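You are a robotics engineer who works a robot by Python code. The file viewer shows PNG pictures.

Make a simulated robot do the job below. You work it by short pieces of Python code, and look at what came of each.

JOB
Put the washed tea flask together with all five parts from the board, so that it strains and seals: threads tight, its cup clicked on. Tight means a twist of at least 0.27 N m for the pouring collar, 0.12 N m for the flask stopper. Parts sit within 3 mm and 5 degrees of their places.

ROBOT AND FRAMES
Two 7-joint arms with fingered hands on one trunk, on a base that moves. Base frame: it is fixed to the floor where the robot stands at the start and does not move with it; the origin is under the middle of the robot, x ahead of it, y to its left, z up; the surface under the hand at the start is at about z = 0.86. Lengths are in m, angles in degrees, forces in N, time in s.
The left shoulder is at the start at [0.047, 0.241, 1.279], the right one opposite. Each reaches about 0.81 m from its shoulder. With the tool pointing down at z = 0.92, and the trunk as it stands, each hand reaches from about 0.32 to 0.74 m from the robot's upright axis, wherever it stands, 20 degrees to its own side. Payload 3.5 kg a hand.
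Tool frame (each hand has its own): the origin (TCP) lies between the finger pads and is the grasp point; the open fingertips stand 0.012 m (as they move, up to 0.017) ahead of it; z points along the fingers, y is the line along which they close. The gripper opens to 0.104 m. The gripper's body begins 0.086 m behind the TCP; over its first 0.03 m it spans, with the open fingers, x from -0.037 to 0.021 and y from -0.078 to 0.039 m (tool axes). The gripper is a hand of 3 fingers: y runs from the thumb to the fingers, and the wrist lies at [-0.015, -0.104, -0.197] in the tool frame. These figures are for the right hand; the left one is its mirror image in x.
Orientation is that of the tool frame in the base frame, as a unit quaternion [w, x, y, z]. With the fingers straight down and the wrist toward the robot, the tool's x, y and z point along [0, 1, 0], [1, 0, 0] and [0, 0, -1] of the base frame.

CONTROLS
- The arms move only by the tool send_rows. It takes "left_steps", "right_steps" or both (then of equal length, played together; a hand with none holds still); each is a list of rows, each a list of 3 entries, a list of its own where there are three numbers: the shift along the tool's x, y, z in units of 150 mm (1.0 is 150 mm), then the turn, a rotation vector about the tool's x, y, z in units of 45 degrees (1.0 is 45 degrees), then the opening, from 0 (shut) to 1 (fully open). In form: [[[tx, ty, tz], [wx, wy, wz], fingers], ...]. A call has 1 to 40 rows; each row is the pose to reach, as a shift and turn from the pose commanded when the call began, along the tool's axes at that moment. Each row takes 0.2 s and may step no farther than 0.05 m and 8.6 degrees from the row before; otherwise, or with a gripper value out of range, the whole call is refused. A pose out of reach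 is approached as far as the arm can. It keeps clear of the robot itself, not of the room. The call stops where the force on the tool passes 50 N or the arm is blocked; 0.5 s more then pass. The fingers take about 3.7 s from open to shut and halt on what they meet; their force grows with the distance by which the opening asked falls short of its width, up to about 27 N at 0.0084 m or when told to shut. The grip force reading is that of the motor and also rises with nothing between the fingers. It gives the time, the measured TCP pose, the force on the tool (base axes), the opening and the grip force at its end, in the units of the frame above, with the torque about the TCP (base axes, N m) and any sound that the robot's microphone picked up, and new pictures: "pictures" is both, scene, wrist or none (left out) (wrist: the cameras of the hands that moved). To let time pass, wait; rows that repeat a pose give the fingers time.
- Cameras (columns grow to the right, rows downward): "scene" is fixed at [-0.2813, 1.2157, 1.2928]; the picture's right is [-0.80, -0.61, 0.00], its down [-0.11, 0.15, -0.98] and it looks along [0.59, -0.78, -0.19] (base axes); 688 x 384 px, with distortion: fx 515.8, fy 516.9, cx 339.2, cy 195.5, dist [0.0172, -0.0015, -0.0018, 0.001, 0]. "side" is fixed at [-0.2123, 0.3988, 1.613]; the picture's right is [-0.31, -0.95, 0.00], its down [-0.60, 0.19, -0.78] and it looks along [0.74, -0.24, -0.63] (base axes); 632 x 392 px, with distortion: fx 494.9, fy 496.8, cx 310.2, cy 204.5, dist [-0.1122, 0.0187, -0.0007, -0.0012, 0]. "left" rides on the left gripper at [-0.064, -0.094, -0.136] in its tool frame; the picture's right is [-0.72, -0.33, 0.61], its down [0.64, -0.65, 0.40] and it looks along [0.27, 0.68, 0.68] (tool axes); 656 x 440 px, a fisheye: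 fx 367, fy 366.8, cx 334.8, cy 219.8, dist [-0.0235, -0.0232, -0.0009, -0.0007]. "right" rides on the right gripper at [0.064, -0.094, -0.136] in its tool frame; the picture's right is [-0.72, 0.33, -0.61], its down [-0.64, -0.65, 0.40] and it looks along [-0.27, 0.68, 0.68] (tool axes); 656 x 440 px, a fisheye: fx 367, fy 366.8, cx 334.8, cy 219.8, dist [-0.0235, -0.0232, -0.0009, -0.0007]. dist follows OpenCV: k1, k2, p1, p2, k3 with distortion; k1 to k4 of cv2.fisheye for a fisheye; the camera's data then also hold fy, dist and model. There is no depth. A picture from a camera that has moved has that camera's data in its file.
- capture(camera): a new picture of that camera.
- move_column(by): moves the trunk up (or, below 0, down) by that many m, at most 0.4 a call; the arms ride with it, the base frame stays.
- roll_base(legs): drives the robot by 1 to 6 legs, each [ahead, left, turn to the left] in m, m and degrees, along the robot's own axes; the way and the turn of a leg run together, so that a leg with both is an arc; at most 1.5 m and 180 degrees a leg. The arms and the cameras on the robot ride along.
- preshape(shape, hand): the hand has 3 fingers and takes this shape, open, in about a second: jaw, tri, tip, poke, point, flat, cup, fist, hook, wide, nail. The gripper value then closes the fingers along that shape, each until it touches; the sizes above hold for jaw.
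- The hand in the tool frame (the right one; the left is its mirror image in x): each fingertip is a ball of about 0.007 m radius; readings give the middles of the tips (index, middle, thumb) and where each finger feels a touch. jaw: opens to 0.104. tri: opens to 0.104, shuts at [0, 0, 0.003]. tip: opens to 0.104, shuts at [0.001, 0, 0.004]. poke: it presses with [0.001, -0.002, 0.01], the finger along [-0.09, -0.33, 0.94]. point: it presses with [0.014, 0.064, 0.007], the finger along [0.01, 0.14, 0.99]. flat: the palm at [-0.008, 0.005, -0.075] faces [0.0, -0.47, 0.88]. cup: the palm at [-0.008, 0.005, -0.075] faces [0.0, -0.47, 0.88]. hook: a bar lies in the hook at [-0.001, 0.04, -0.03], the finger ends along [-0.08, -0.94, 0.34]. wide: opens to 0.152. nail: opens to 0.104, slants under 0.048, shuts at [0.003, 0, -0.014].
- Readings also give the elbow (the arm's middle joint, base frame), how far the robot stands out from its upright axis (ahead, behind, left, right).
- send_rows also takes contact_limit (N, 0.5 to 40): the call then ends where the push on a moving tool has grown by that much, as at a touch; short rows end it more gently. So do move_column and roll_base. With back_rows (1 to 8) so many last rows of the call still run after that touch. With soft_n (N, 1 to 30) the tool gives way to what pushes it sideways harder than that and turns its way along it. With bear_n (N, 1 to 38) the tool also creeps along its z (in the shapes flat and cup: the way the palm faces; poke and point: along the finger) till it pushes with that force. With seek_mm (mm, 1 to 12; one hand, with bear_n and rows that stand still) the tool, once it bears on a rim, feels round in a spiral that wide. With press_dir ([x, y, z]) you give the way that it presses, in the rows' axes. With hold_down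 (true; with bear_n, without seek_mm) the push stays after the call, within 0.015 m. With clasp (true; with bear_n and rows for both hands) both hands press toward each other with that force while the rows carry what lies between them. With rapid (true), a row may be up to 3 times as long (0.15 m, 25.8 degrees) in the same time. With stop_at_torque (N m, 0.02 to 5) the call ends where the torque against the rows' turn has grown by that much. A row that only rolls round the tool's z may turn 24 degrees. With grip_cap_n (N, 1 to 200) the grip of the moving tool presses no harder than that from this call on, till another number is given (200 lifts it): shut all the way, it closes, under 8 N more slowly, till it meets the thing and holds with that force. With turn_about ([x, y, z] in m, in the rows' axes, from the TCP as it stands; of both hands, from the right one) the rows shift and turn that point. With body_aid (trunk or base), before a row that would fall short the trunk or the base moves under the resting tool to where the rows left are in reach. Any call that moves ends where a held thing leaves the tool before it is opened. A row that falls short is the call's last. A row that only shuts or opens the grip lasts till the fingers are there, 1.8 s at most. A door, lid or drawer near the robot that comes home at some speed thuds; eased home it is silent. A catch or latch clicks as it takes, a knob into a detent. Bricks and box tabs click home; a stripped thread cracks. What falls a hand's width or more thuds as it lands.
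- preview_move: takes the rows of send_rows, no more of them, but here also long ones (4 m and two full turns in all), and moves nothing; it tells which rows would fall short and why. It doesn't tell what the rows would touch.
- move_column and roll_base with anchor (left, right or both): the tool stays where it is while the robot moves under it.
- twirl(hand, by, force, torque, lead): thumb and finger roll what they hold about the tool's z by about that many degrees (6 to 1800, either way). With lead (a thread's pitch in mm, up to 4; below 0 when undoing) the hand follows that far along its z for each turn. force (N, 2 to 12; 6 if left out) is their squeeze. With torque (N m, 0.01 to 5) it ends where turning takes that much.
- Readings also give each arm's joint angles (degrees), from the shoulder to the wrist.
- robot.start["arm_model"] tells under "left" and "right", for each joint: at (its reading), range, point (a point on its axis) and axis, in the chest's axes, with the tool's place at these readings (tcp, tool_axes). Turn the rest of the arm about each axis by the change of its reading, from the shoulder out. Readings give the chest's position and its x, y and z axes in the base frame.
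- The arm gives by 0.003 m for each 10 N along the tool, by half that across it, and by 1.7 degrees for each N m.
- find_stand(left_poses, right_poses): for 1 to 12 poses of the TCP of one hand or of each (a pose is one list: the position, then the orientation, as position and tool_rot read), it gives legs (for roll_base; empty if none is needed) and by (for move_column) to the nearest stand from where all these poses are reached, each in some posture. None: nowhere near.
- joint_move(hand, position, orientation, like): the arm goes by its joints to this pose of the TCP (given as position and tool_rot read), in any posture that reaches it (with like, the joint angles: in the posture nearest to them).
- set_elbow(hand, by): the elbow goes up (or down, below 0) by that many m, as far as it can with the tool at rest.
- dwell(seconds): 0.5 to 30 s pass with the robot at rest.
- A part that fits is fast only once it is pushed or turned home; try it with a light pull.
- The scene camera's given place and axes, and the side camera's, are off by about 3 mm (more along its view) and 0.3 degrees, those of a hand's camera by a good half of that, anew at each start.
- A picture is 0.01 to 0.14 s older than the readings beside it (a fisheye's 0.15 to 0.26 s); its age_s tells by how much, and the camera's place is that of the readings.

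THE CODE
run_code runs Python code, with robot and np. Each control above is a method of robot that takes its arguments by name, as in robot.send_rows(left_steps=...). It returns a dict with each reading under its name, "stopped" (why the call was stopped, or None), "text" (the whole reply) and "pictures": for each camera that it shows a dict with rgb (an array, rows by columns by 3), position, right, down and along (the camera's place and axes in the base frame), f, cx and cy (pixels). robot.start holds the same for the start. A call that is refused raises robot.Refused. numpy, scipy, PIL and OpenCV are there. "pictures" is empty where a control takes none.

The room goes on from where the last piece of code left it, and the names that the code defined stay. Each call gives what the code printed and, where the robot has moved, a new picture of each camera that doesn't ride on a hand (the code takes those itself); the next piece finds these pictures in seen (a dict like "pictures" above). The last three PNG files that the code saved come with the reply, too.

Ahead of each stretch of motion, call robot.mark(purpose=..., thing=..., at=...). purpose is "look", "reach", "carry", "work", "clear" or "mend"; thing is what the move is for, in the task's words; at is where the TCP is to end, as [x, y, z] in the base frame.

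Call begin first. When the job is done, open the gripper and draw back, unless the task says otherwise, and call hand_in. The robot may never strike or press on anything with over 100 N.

Request:
begin()

```text
The code runs in /workdir/runs/start0.
time: 0.0
left_position: [0.3312, 0.4377, 1.1616]
left_tool_rot: [0.0, 0.708, 0.706, 0.001]
left_force: [-0.4, 0.4, 0.0]
left_ft_torque: [0.05, -0.01, -0.02]
left_finger_gap: 0.1035
left_finger_force: 0.2
left_shape: jaw
left_fingertips: [[-0.0057, 0.0583, 0.0026], [0.011, 0.0586, 0.004], [-0.0006, -0.059, 0.0017]]
left_joint angles: [-17.3, 66.1, 57.3, 131.8, 78.6, -95.5, 20.8]
left_elbow: [0.0218, 0.5255, 1.1802]
right_position: [0.279, 0.0542, 1.2549]
right_tool_rot: [0.0, 0.707, 0.707, 0.001]
right_force: [1.0, 0.0, 0.4]
right_ft_torque: [-0.03, -0.02, -0.01]
right_finger_gap: 0.1036
right_finger_force: 0.1
right_shape: jaw
right_fingertips: [[0.0061, 0.0582, 0.0036], [-0.0106, 0.0592, 0.004], [-0.0003, -0.0588, 0.0015]]
right_joint angles: [145.7, 2.9, -88.3, 117.1, -76.1, 85.6, -66.0]
right_elbow: [0.2355, -0.2264, 1.5126]
trunk travel left (down, up): [-0.375, 0.379]
robot x, y, heading: [-0.001, 0.0013, 0.1]
stands out: [0.408, 0.24, 0.594, 0.299]
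chest position: [0.0268, -0.0, 1.2805]
chest axes: [[0.9972, 0.0, -0.0754], [0.0, 1.0, 0.0], [0.0754, 0.0, 0.9972]]
at 0 s; pictures: scene, side
```

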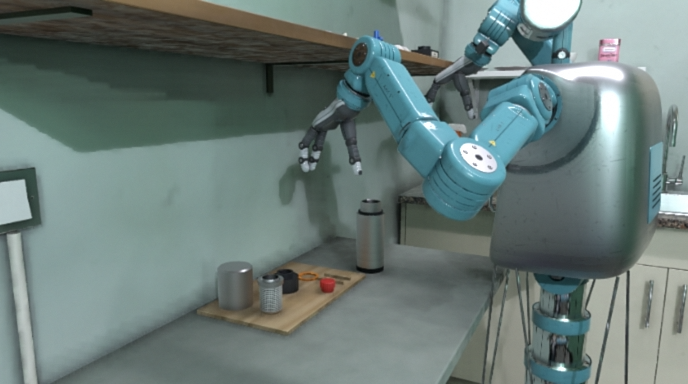

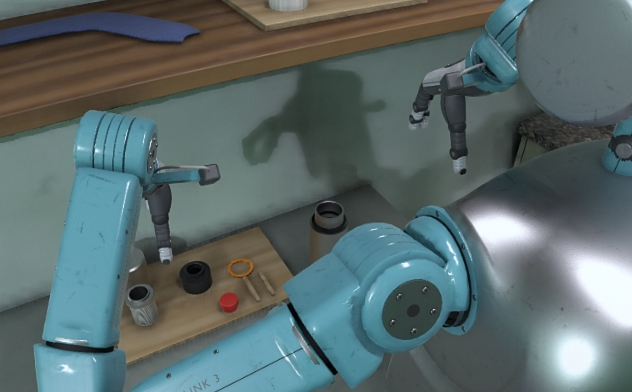

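```python
from PIL import Image
import cv2
print(robot.start.keys())
print(robot.start['arm_model'])
P={}
for c in ['scene','side','left','right']:
    r=robot.capture(camera=c)
    P[c]=r['pictures'][c]
    print(c,{k:v for k,v in P[c].items() if k!='rgb'})
def save(rgb,name,box=None,s=1):
    im=Image.fromarray(np.asarray(rgb).astype('uint8'))
    if box: im=im.crop(box)
    im=im.resize((int(im.width*s),int(im.height*s)),Image.BICUBIC)
    im.save(name)
save(P['left']['rgb'],'l.png',None,2)
save(P['right']['rgb'],'r.png',None,2)
save(P['side']['rgb'],'s.png',(100,180,380,380),4)
```

```text
dict_keys(['stopped', 'text', 'time', 'left_position', 'left_tool_rot', 'left_force', 'left_ft_torque', 'left_finger_gap', 'left_finger_force', 'left_shape', 'left_fingertips', 'left_joint angles', 'left_elbow', 'right_position', 'right_tool_rot', 'right_force', 'right_ft_torque', 'right_finger_gap', 'right_finger_force', 'right_shape', 'right_fingertips', 'right_joint angles', 'right_elbow', 'trunk travel left (down, up)', 'robot x, y, heading', 'stands out', 'chest position', 'chest axes', 'pictures', 'arm_model'])
{'left': {'at': [-17.28, 66.11, 57.29, 131.75, 78.59, -95.46, 20.84], 'range': [[-66.0, 170.0], [-23.0, 147.0], [-147.0, 147.0], [2.0, 144.0], [-164.0, 164.0], [-115.0, 115.0], [-172.0, 172.0]], 'point': [[0.02, 0.1735, 0.0], [0.02, 0.2405, 0.0], [0.0091, 0.3232, -0.035], [0.0051, 0.5261, -0.1001], [0.0734, 0.5206, -0.0363], [0.1937, 0.4534, 0.0935], [0.23, 0.4534, 0.0522]], 'axis': [[0.0, -1.0, 0.0], [0.9549, 0.0, -0.297], [0.1203, -0.9143, 0.3867], [0.6567, -0.2188, -0.7217], [-0.6355, 0.3547, -0.6858], [-0.2681, -0.9343, -0.2348], [-0.6603, 0.0008, 0.751]], 'slides': [False, False, False, False, False, False, False], 'tcp': [0.3127, 0.4382, -0.0953], 'tool_axes': [[0.001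, 1.0, -0.0001], [0.9972, -0.001, 0.0754], [0.0754, -0.0002, -0.9972]]}, 'right': {'at': [145.69, 2.86, -88.27, 117.15, -76.1, 85.64, -66.04], 'range': [[-66.0, 170.0], [-23.0, 147.0], [-147.0, 147.0], [2.0, 144.0], [-164.0, 164.0], [-115.0, 115.0], [-172.0, 172.0]], 'point': [[0.02, -0.1735, 0.0], [0.02, -0.2405, 0.0], [0.0709, -0.245, 0.0746], [0.1899, -0.2269, 0.2505], [0.1817, -0.1339, 0.2434], [0.1336, 0.0386, 0.182], [0.1699, 0.0386, 0.1407]], 'axis': [[0.0, -1.0, 0.0], [0.826, 0.0, -0.5637], [0.563, -0.05, 0.825], [-0.8265, -0.0301, 0.5622], [-0.254, 0.9111, -0.3246], [-0.6862, -0.4063, -0.6034], [0.6603, 0.0, -0.751]], 'slides': [False, False, False, False, False, False, False], 'tcp': [0.2526, 0.0537, -0.0068], 'tool_axes': [[-0.0001, 1.0, -0.0001], [0.9972, 0.0001, 0.0754], [0.0754, -0.0001, -0.9972]]}}
scene {'position': array([-0.2813,  1.2157,  1.2928]), 'right': array([-0.796 , -0.6053,  0.    ]), 'down': array([-0.1144,  0.1504, -0.982 ]), 'along': array([ 0.5944, -0.7817, -0.189 ]), 'f': 515.8, 'cx': 339.2, 'cy': 195.5, 'fy': 516.9, 'dist': array([ 0.0172, -0.0015, -0.0018,  0.001 ,  0.    ]), 'model': 'radial', 'age_s': 0.044}
side {'position': array([-0.2123,  0.3988,  1.613 ]), 'right': array([-0.3102, -0.9507,  0.    ]), 'down': array([-0.5965,  0.1946, -0.7787]), 'along': array([ 0.7403, -0.2415, -0.6274]), 'f': 494.9, 'cx': 310.2, 'cy': 204.5, 'fy': 496.8, 'dist': array([-0.1122,  0.0187, -0.0007, -0.0012,  0.    ]), 'model': 'radial', 'age_s': 0.021}
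left {'position': array([0.2388, 0.3743, 1.2983]), 'right': array([-0.3284, -0.7187, -0.6129]), 'down': array([-0.6515,  0.6421, -0.4039]), 'along': array([ 0.6839,  0.2666, -0.6791]), 'f': 367.0, 'cx': 334.8, 'cy': 219.8, 'fy': 366.8, 'dist': array([-0.0235, -0.0232, -0.0009, -0.0007]), 'model': 'fisheye', 'age_s': 0.221}
right {'position': array([0.1836, 0.1167, 1.391 ]), 'right': array([ 0.3255, -0.7193,  0.6138]), 'down': array([-0.6529, -0.6405, -0.4044]), 'along': array([ 0.6839, -0.2691, -0.678 ]), 'f': 367.0, 'cx': 334.8, 'cy': 219.8, 'fy': 366.8, 'dist': array([-0.0235, -0.0232, -0.0009, -0.0007]), 'model': 'fisheye', 'age_s': 0.215}
at 0 s; pictures: l.png, r.png, s.png
```

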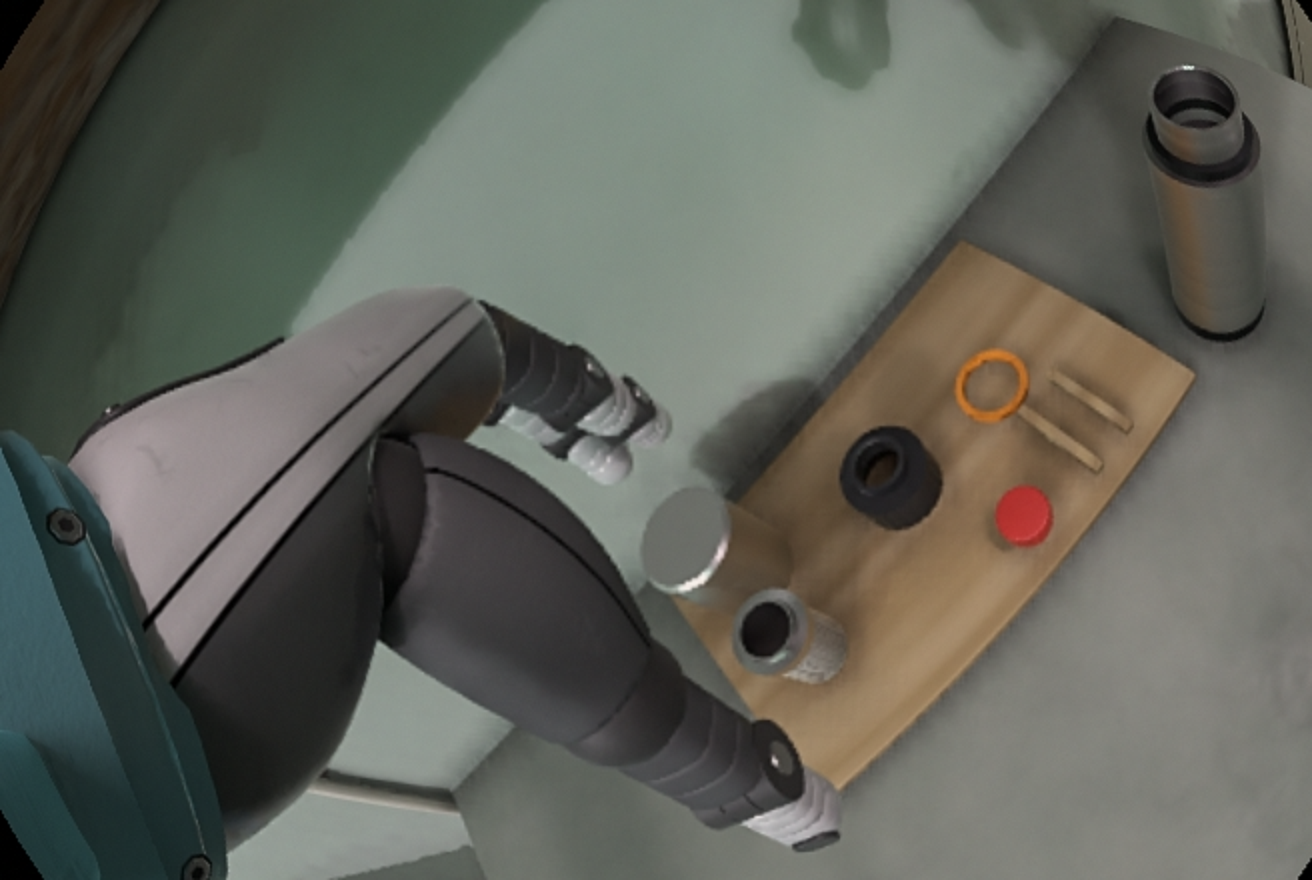

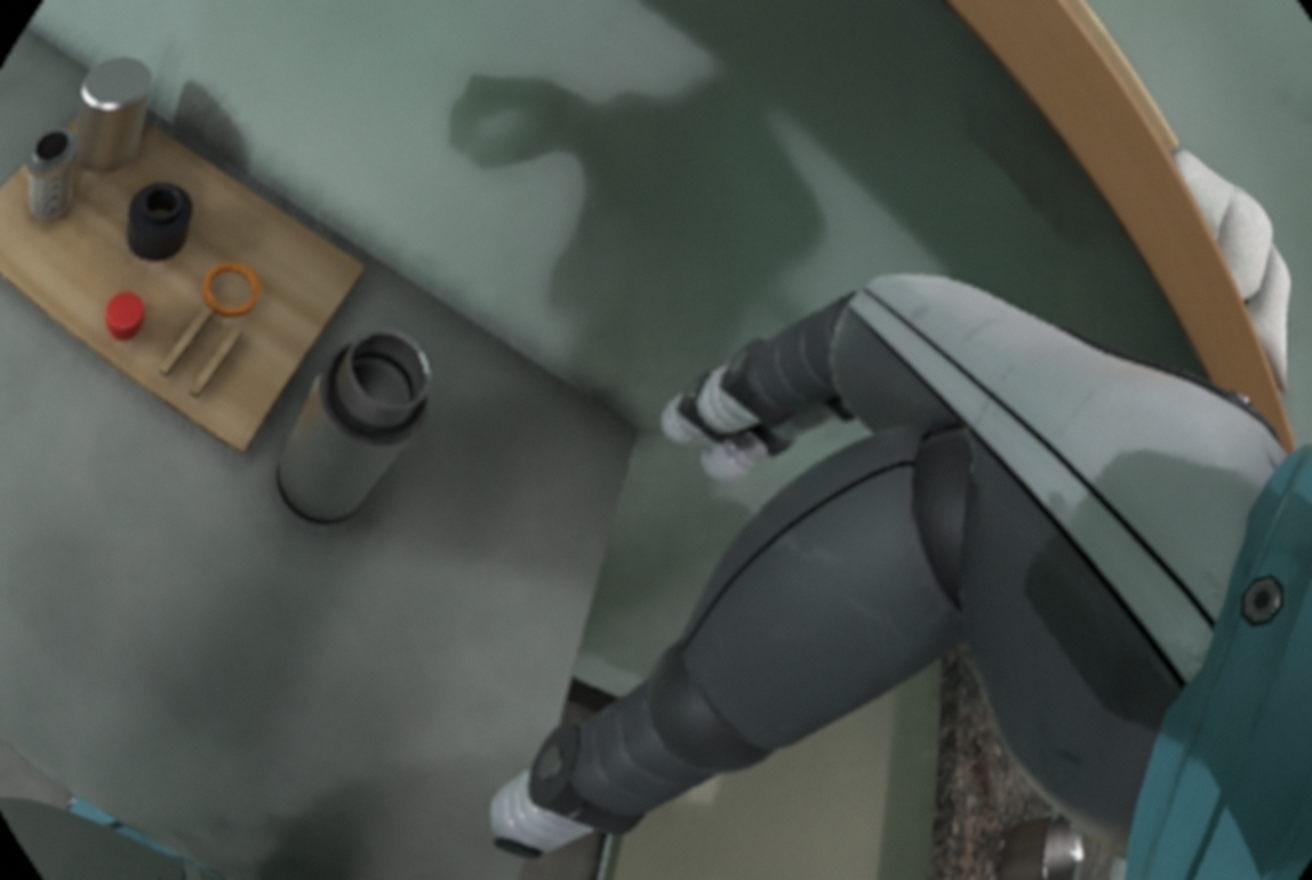

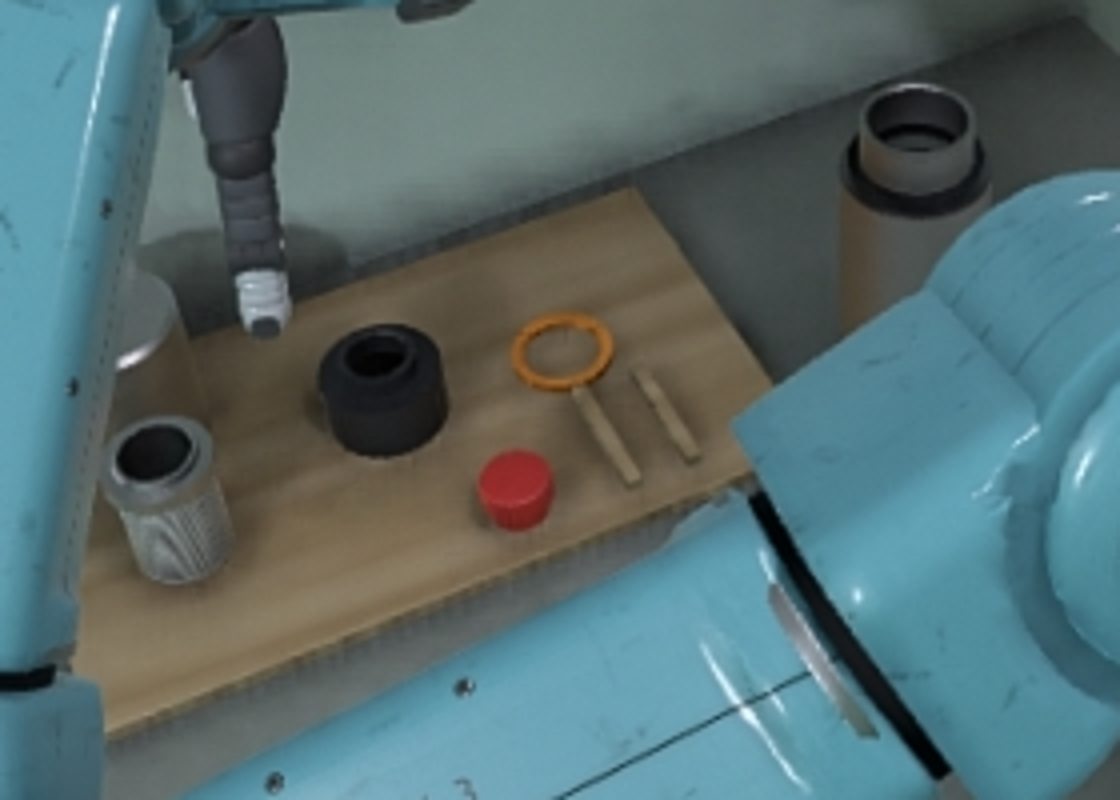

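```python
def cap(c,n=6):
    acc=None
    for i in range(n):
        p=robot.capture(camera=c)['pictures'][c]
        a=p['rgb'].astype(float)
        acc=a if acc is None else acc+a
    p=dict(p); p['rgb']=np.clip(acc/n,0,255)
    return p
for c in P: P[c]=cap(c)
P0=dict(P)
save(P['scene']['rgb'],'a.png',(185,185,400,345),6)
save(P['left']['rgb'],'b.png',(300,100,620,410),4)
save(P['left']['rgb'],'c.png',(540,15,656,180),7)
```

```text
at 0 s; pictures: a.png, b.png, c.png
```

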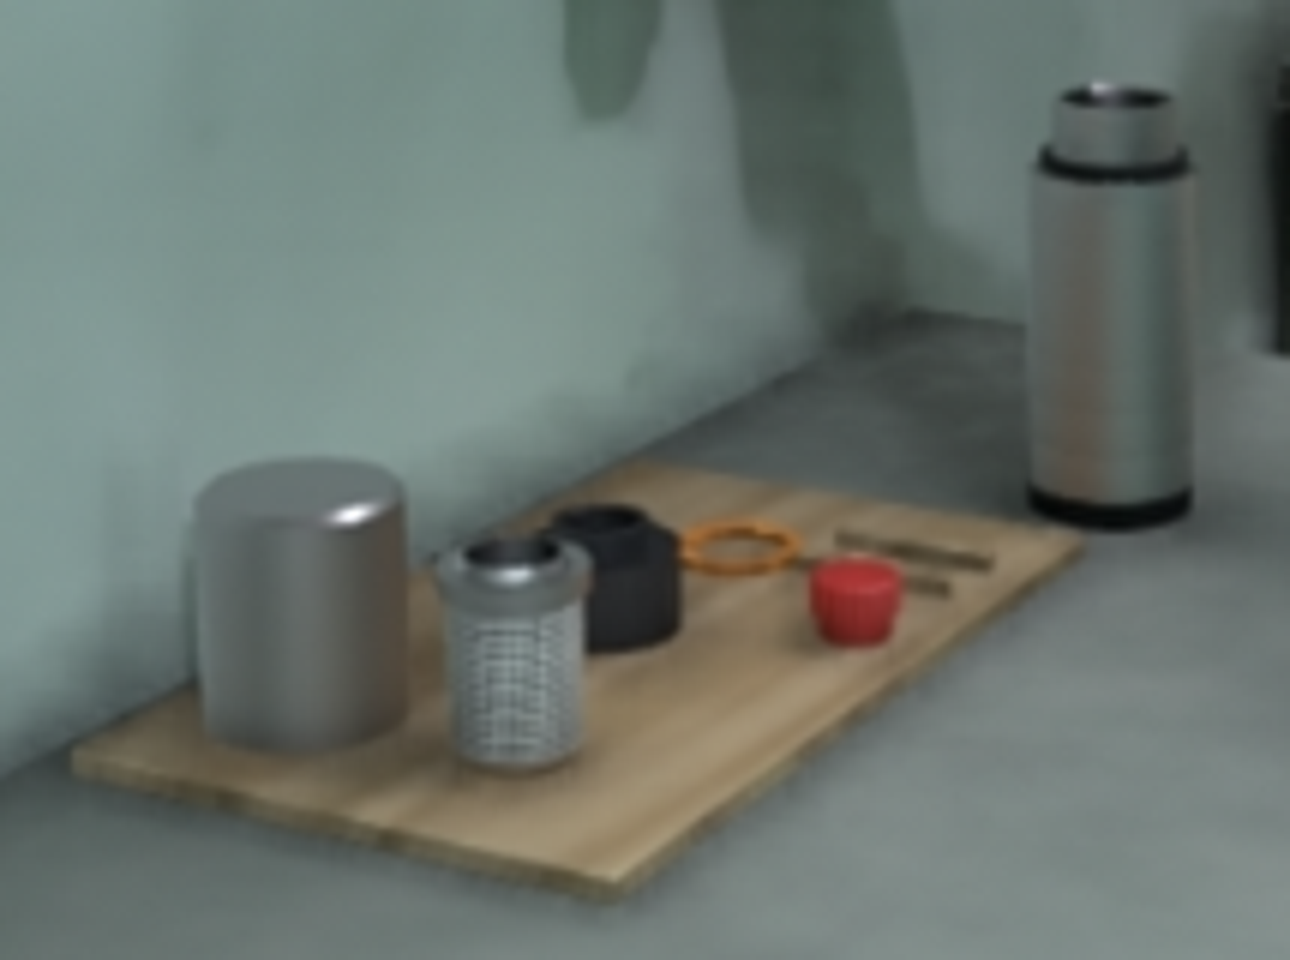

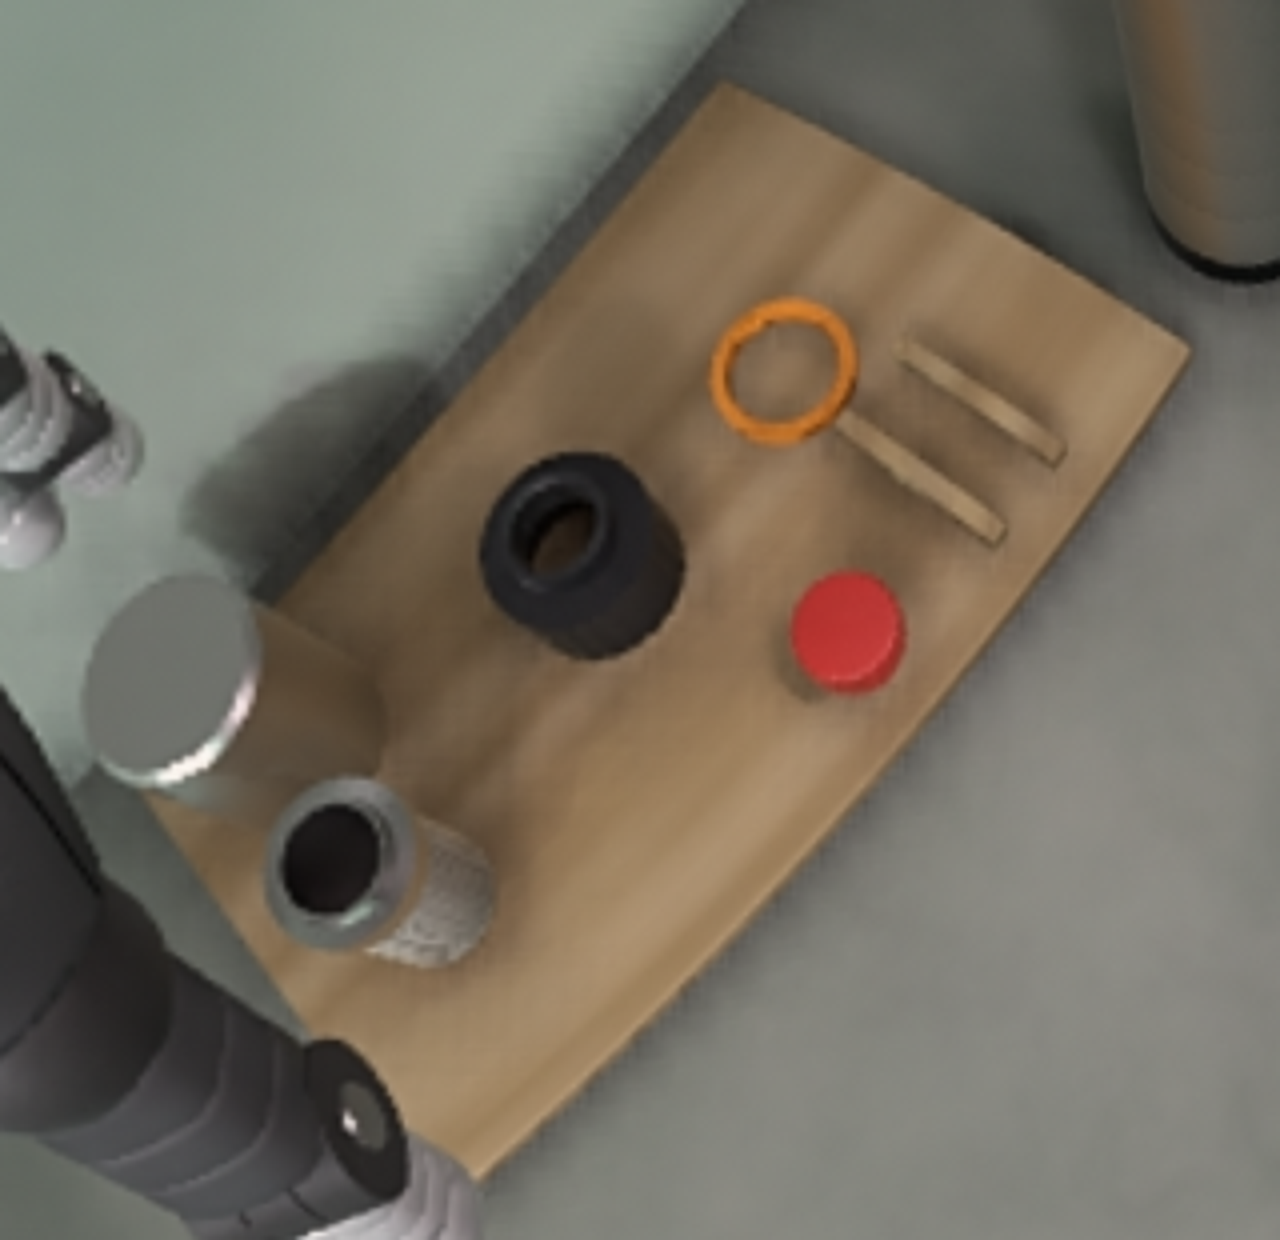

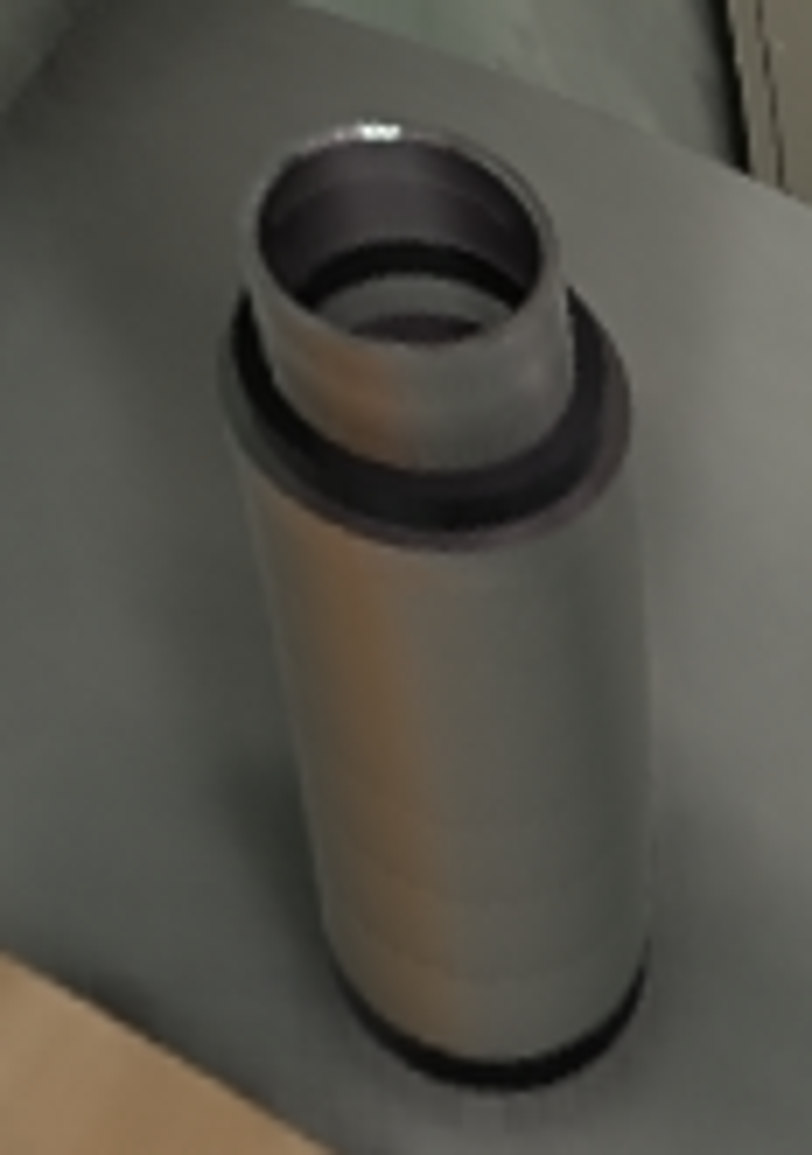

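```python
from scipy.spatial.transform import Rotation as Rot
from scipy.optimize import least_squares
def camR(p):
    R=np.array([p['right'],p['down'],p['along']],float)
    u,s,vt=np.linalg.svd(R); return u@vt
def proj(p,X):
    X=np.atleast_2d(np.asarray(X,float)); Y=(X-p['position'])@camR(p).T
    d=p['dist']
    if p['model']=='fisheye':
        r=np.hypot(Y[:,0],Y[:,1]); th=np.arctan2(r,Y[:,2])
        td=th*(1+d[0]*th**2+d[1]*th**4+d[2]*th**6+d[3]*th**8)
        x=Y[:,0]/np.maximum(r,1e-12)*td; y=Y[:,1]/np.maximum(r,1e-12)*td
    else:
        a=Y[:,0]/Y[:,2]; b=Y[:,1]/Y[:,2]; r2=a*a+b*b
        k=1+d[0]*r2+d[1]*r2**2+d[4]*r2**3
        x=a*k+2*d[2]*a*b+d[3]*(r2+2*a*a); y=b*k+d[2]*(r2+2*b*b)+2*d[3]*a*b
    return np.c_[p['f']*x+p['cx'],p['fy']*y+p['cy']]
def ray(p,uv):
    K=np.array([[p['f'],0,p['cx']],[0,p['fy'],p['cy']],[0,0,1.]])
    pt=np.array([[uv]],float)
    if p['model']=='fisheye': n=cv2.fisheye.undistortPoints(pt,K,np.array(p['dist'],float))
    else: n=cv2.undistortPoints(pt,K,np.array(p['dist'],float))
    v=np.array([n[0,0,0],n[0,0,1],1.])@camR(p); return v/np.linalg.norm(v)
def onz(p,uv,z):
    v=ray(p,uv); return p['position']+v*(z-p['position'][2])/v[2]
def tri(obs):
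    A=np.zeros((3,3));b=np.zeros(3)
    for p,uv in obs:
        v=ray(p,uv);M=np.eye(3)-np.outer(v,v);A+=M;b+=M@p['position']
    X=np.linalg.solve(A,b)
    return X,[np.round(proj(p,X)[0]-uv,1) for p,uv in obs]
np.set_printoptions(precision=4,suppress=True,linewidth=160)
def px(u,v,x0,y0,s): return (x0+u/s-.5,y0+v/s-.5)
sc=lambda u,v:(P0['scene'],px(u,v,185,185,6))
lf=lambda u,v:(P0['left'],px(u,v,300,100,4))
lf2=lambda u,v:(P0['left'],px(u,v,540,15,7))
sd=lambda u,v:(P0['side'],px(u,v,100,180,4))
rt=lambda u,v:(P0['right'],px(u,v,0,0,2))
print('flask mouth',tri([sc(1115,98),lf2(400,238),sd(917,118),rt(390,370)]))
print('ring',tri([sc(738,545),lf(784,369),sd(563,350),rt(232,289)]))
print('stopper top',tri([sc(856,574),lf(843,627),sd(516,479),rt(125,309)]))
print('collar top',tri([sc(598,519),lf(556,531),sd(378,351),rt(161,200)]))
print('strainer top',tri([sc(513,552),lf(331,858),sd(155,451),rt(52,146)]))
print('cup top',tri([sc(300,490),lf(170,678),rt(117,83)]))
print('board corner',tri([sc(1088,536),lf(1192,347),rt(245,450)]))
print('board corner2',tri([sc(640,460),lf(724,80),sd(634,186),rt(364,267)]))
print('board corner3',tri([sc(620,882),lf(480,1180)]))
print('table corner',tri([sc(915,310),(P0['left'],px(1117,17,0,0,2)),sd(1078,14),rt(636,428)]))
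save(P['side']['rgb'],'a.png',(110,240,290,340),7)
save(P['right']['rgb'],'b.png',(0,20,230,280),5)
```

```text
flask mouth (array([0.434 , 0.1508, 1.0374]), [array([-1.4, -1.9]), array([1.3, 1.7]), array([0.9, 3.5]), array([ 2.3, -1.2])])
ring (array([0.5018, 0.3171, 0.8726]), [array([-1.1, -2. ]), array([0.9, 1. ]), array([-0.1,  3.3]), array([ 2.1, -0.7])])
stopper top (array([0.4075, 0.3584, 0.8931]), [array([-1.1, -2. ]), array([1.2, 1.2]), array([-0.5,  3.3]), array([ 2.2, -0.5])])
collar top (array([0.4885, 0.4099, 0.9127]), [array([-0.6, -2.4]), array([0.1, 0.4]), array([-0.9,  4. ]), array([ 2.5, -0.1])])
strainer top (array([0.4287, 0.5138, 0.9418]), [array([-0.6, -2.4]), array([1.1, 1.2]), array([-0.9,  3.7]), array([ 2.5, -0.9])])
cup top (array([0.511 , 0.5336, 0.9487]), [array([-0.4, -0.8]), array([0.9, 2.5]), array([ 1.1, -0.2])])
board corner (array([0.4047, 0.2102, 0.8645]), [array([-1.3, -1. ]), array([1.1, 3. ]), array([1.2, 1.1])])
board corner2 (array([0.617 , 0.2518, 0.87  ]), [array([-1.6, -2.4]), array([1.2, 1.7]), array([0.2, 3.1]), array([ 2. , -0.2])])
board corner3 (array([0.345 , 0.5519, 0.8571]), [array([0.1, 0.1]), array([-0.2, -0.1])])
table corner (array([ 0.704 , -0.0587,  0.8571]), [array([-1.8, -2.3]), array([0.7, 1.5]), array([0.1, 3.1]), array([1.9, 0.8])])
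at 0 s; pictures: a.png, b.png
```

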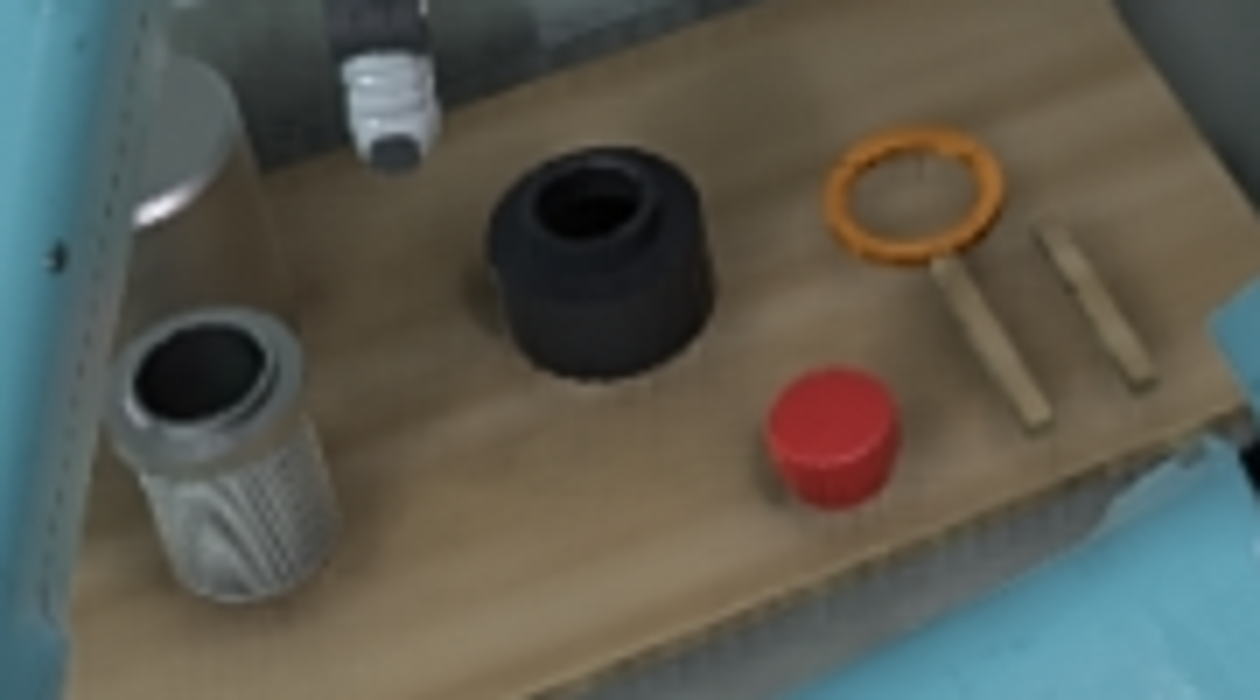

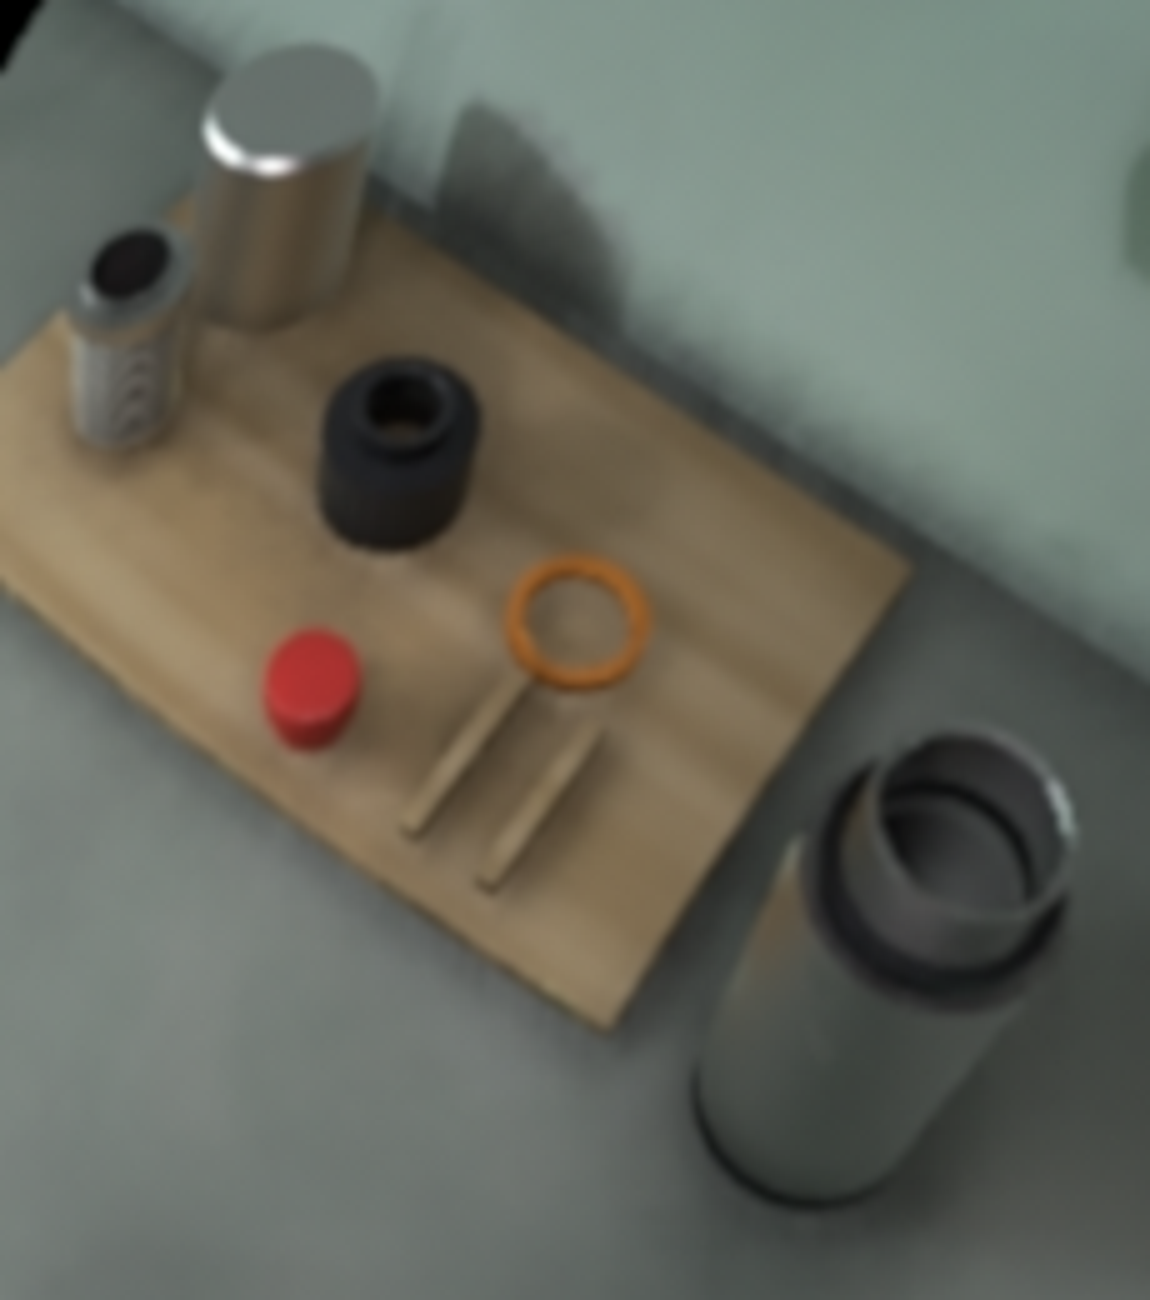

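```python
OBS={'mouth':[sc(1115,98),lf2(400,238),sd(917,118),rt(390,370)],
'ring':[sc(738,545),lf(784,369),sd(563,350),rt(232,289)],
'stop':[sc(856,574),lf(843,627),sd(516,479),rt(125,310)],
'collar':[sc(598,519),lf(556,531),sd(378,351),rt(161,202)],
'str':[sc(513,552),lf(331,858),sd(155,451),rt(52,146)],
'bc2':[sc(640,460),lf(724,80),sd(634,186),rt(364,267)],
'tc':[sc(915,310),(P0['left'],px(1117,17,0,0,2)),sd(1078,14),rt(636,428)]}
names=['scene','side','left','right']
for c in names: P0[c]['name']=c
def corr(p,e):
    R=camR(p); q=dict(p)
    q['position']=p['position']+e[:3]@R
    R2=Rot.from_rotvec(e[3:]).as_matrix()@R
    q['right'],q['down'],q['along']=R2
    return q
SIG={'scene':np.r_[.002,.002,.004,[np.radians(.25)]*3],'side':np.r_[.002,.002,.004,[np.radians(.25)]*3],
     'left':np.r_[.0012,.0012,.002,[np.radians(.16)]*3],'right':np.r_[.0012,.0012,.002,[np.radians(.16)]*3]}
keys=list(OBS)
def res(x):
    E={c:x[6*i:6*i+6] for i,c in enumerate(names)}
    r=[E[c]/SIG[c] for c in names]
    for j,k in enumerate(keys):
        X=x[24+3*j:27+3*j]
        for p,uv in OBS[k]: r.append((proj(corr(p,E[p['name']]),X)[0]-uv)/0.4)
    return np.concatenate(r)
x0=np.r_[np.zeros(24),np.concatenate([tri(OBS[k])[0] for k in keys])]
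s=least_squares(res,x0,x_scale=0.001)
E={c:s.x[6*i:6*i+6] for i,c in enumerate(names)}
for c in names: print(c,E[c][:3]*1000,np.degrees(E[c][3:]))
for j,k in enumerate(keys): print(k,s.x[24+3*j:27+3*j])
print(np.sqrt(np.mean(s.fun[24:]**2))*.4)
C={c:corr(P0[c],E[c]) for c in names}
save(P['scene']['rgb'],'a.png',None,2)
save(P['side']['rgb'],'b.png',None,2)
```

```text
scene [1.0655 0.5575 1.7184] [-0.2747  0.1936 -0.0011]
side [ 0.7631  1.2009 -5.1117] [ 0.2918  0.0529 -0.0505]
left [ 0.5705  0.4274 -0.2292] [ 0.1078 -0.0011 -0.1513]
right [ 0.531  -1.591   0.9369] [ 0.1074 -0.1648 -0.2158]
mouth [0.4337 0.1514 1.038 ]
ring [0.5014 0.3179 0.8734]
stop [0.4074 0.3592 0.8937]
collar [0.4881 0.4102 0.9127]
str [0.4291 0.5146 0.9421]
bc2 [0.6168 0.2524 0.8709]
tc [ 0.7018 -0.0566  0.8593]
0.2675961749025297
at 0 s; pictures: a.png, b.png
```

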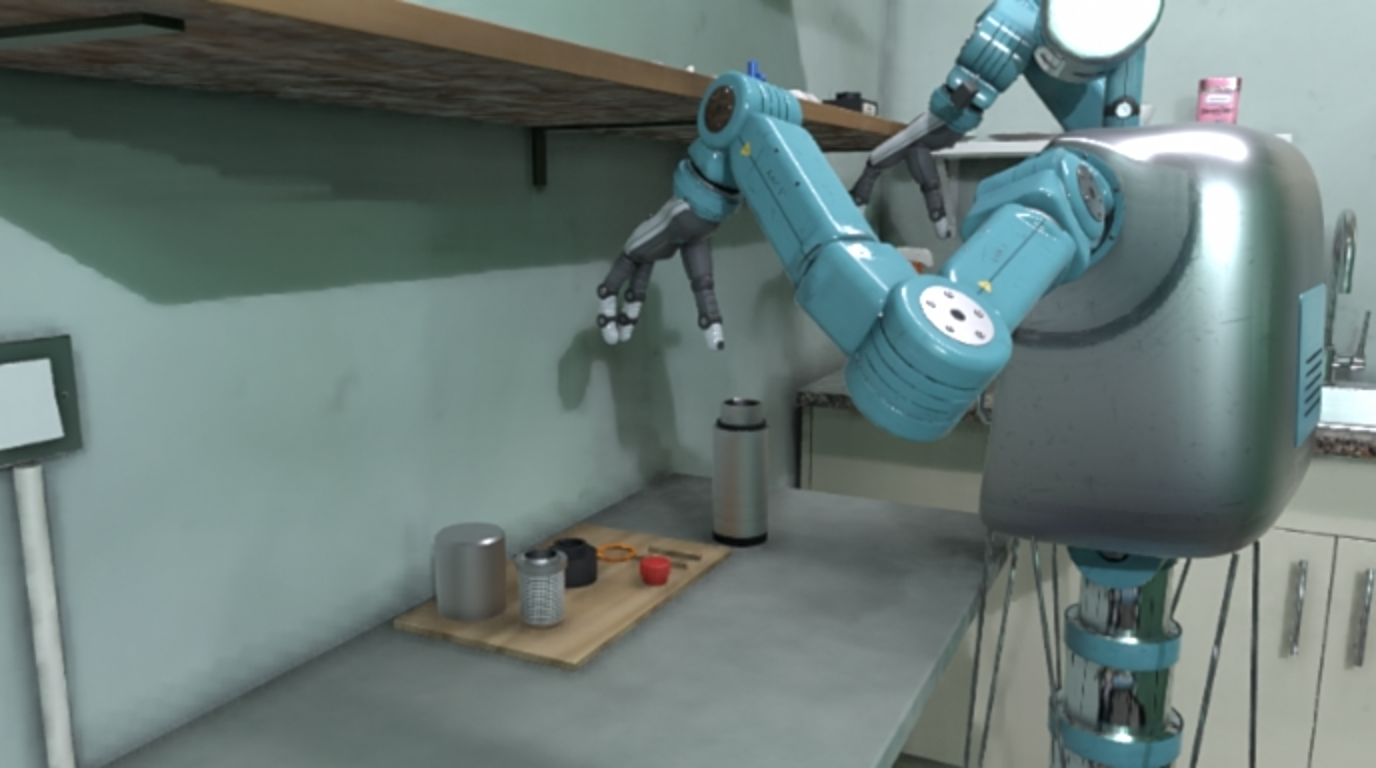

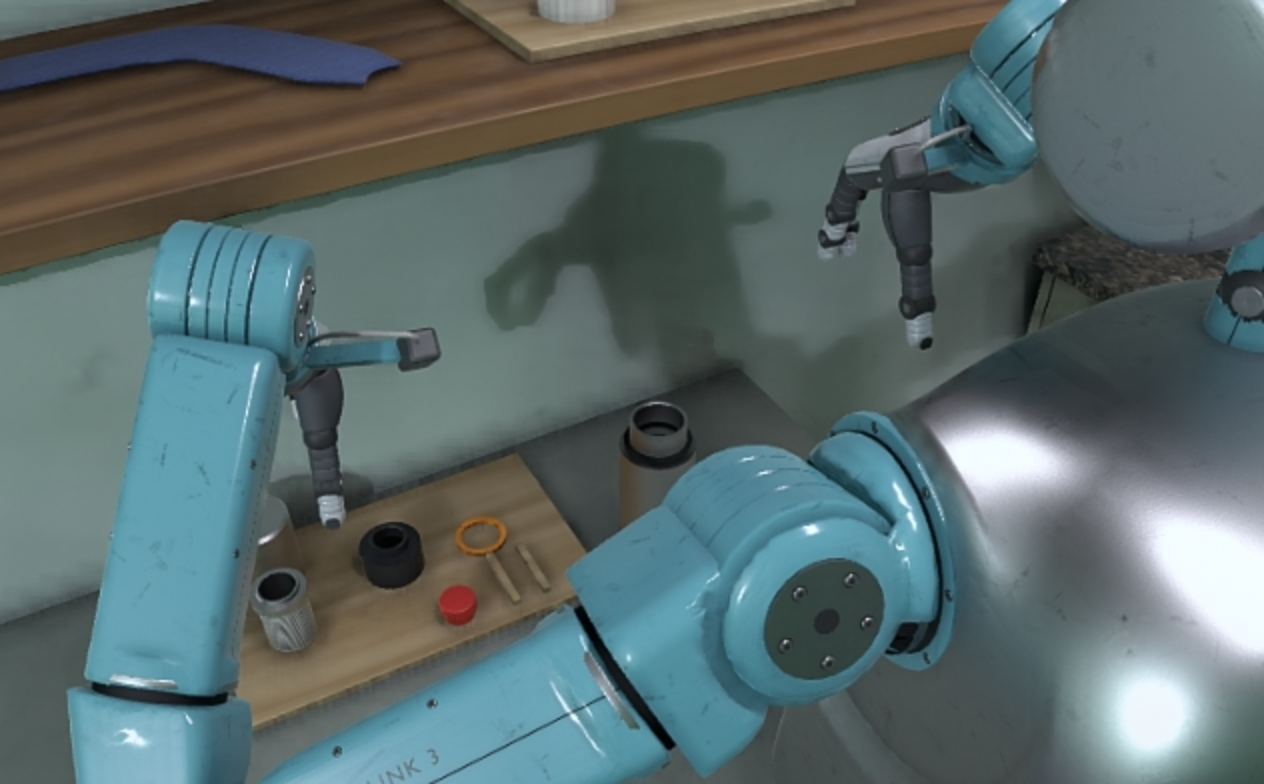

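```python
def plane(p,a,b):
    n=np.cross(ray(p,a),ray(p,b)); n/=np.linalg.norm(n); return n,n@p['position']
h=lambda u,v:px(u,v,0,0,2)
n1,d1=plane(C['scene'],h(215,0),h(700,96)); n2,d2=plane(C['side'],h(0,274),h(960,56))
for y in [-.1,0,.15,.3,.5,.7]:
    print('shelf lower edge',np.linalg.solve(np.array([n1,n2,[0,1,0]]),[d1,d2,y]))
print('wall',onz(C['side'],h(0,624),.859),onz(C['side'],h(738,367),.859),onz(C['scene'],h(110,765),.859))
print('table front',onz(C['scene'],h(880,765),.859),onz(C['scene'],h(985,580),.859),'right edge',onz(C['scene'],h(975,513),.859))
from PIL import ImageDraw
def circ(c,z,r,n=72):
    t=np.linspace(0,2*np.pi,n,endpoint=False); return np.c_[c[0]+r*np.cos(t),c[1]+r*np.sin(t),np.full(n,z)]
def overlay(p,circles,size=440,half=None,gain=1.,gam=1.):
    U=[proj(p,c) for c in circles]; A=np.vstack(U); m=(A.min(0)+A.max(0))/2
    hf=half or int((A.max(0)-A.min(0)).max()/2*1.2+2)
    x0,y0=int(m[0]-hf),int(m[1]-hf); s=size/(2*hf)
    im=Image.fromarray(np.clip(255*(np.asarray(p['rgb'])/255*gain)**gam,0,255).astype('uint8')).crop((x0,y0,x0+2*hf,y0+2*hf)).resize((size,size),Image.BICUBIC)
    d=ImageDraw.Draw(im); cols=['lime','cyan','yellow','magenta','red','white','blue']
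    for i,u in enumerate(U):
        for a in u:
            x,y=(a[0]-x0+.5)*s,(a[1]-y0+.5)*s; d.ellipse([x-1,y-1,x+.5,y+.5],fill=cols[i%7])
    return im
def grid(ims,name,nc=3):
    w,hh=ims[0].size; nr=(len(ims)+nc-1)//nc; G=Image.new('RGB',(w*nc,hh*nr))
    for i,m in enumerate(ims): G.paste(m,((i%nc)*w,(i//nc)*hh))
    G.save(name)
zb=.870
M={'flask':((.4337,.1514),[(1.038,.026),(1.038,.023),(1.014,.031),(1.008,.035),(.859,.035)]),
'ring':((.5014,.3179),[(.8745,.025),(.8745,.019),(zb,.025)]),
'stop':((.4074,.3592),[(.8937,.017),(.882,.017),(zb,.014)]),
'collar':((.4881,.4102),[(.9127,.017),(.9127,.014),(.905,.029),(zb,.029)]),
'str':((.4291,.5146),[(.9421,.018),(.9421,.0155),(.936,.025),(zb,.021)]),
'cup':((.511,.534),[(.951,.035),(zb,.035)])}
def show(k,cams,size=330,**kw): return [overlay(p,[circ(M[k][0],z,r,48) for z,r in M[k][1]],size,**kw) for p in cams]
cams=[C[c] for c in names]
grid(show('str',cams,400)+show('ring',cams,400),'a.png',4)
grid(show('collar',cams,400,gam=.6)+show('stop',cams,400),'b.png',4)
grid(show('flask',cams,400)+show('cup',cams,400),'c.png',4)
```

```text
shelf lower edge [ 0.3716 -0.1     1.3783]
shelf lower edge [0.3535 0.     1.3783]
shelf lower edge [0.3262 0.15   1.3783]
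shelf lower edge [0.299  0.3    1.3783]
shelf lower edge [0.2627 0.5    1.3782]
shelf lower edge [0.2264 0.7    1.3782]
wall [0.5387 0.8046 0.859 ] [ 0.7024 -0.0563  0.859 ] [0.5192 0.8971 0.859 ]
table front [0.0431 0.5343 0.859 ] [0.1275 0.1008 0.859 ] right edge [ 0.2357 -0.1408  0.859 ]
at 0 s; pictures: a.png, b.png, c.png
```

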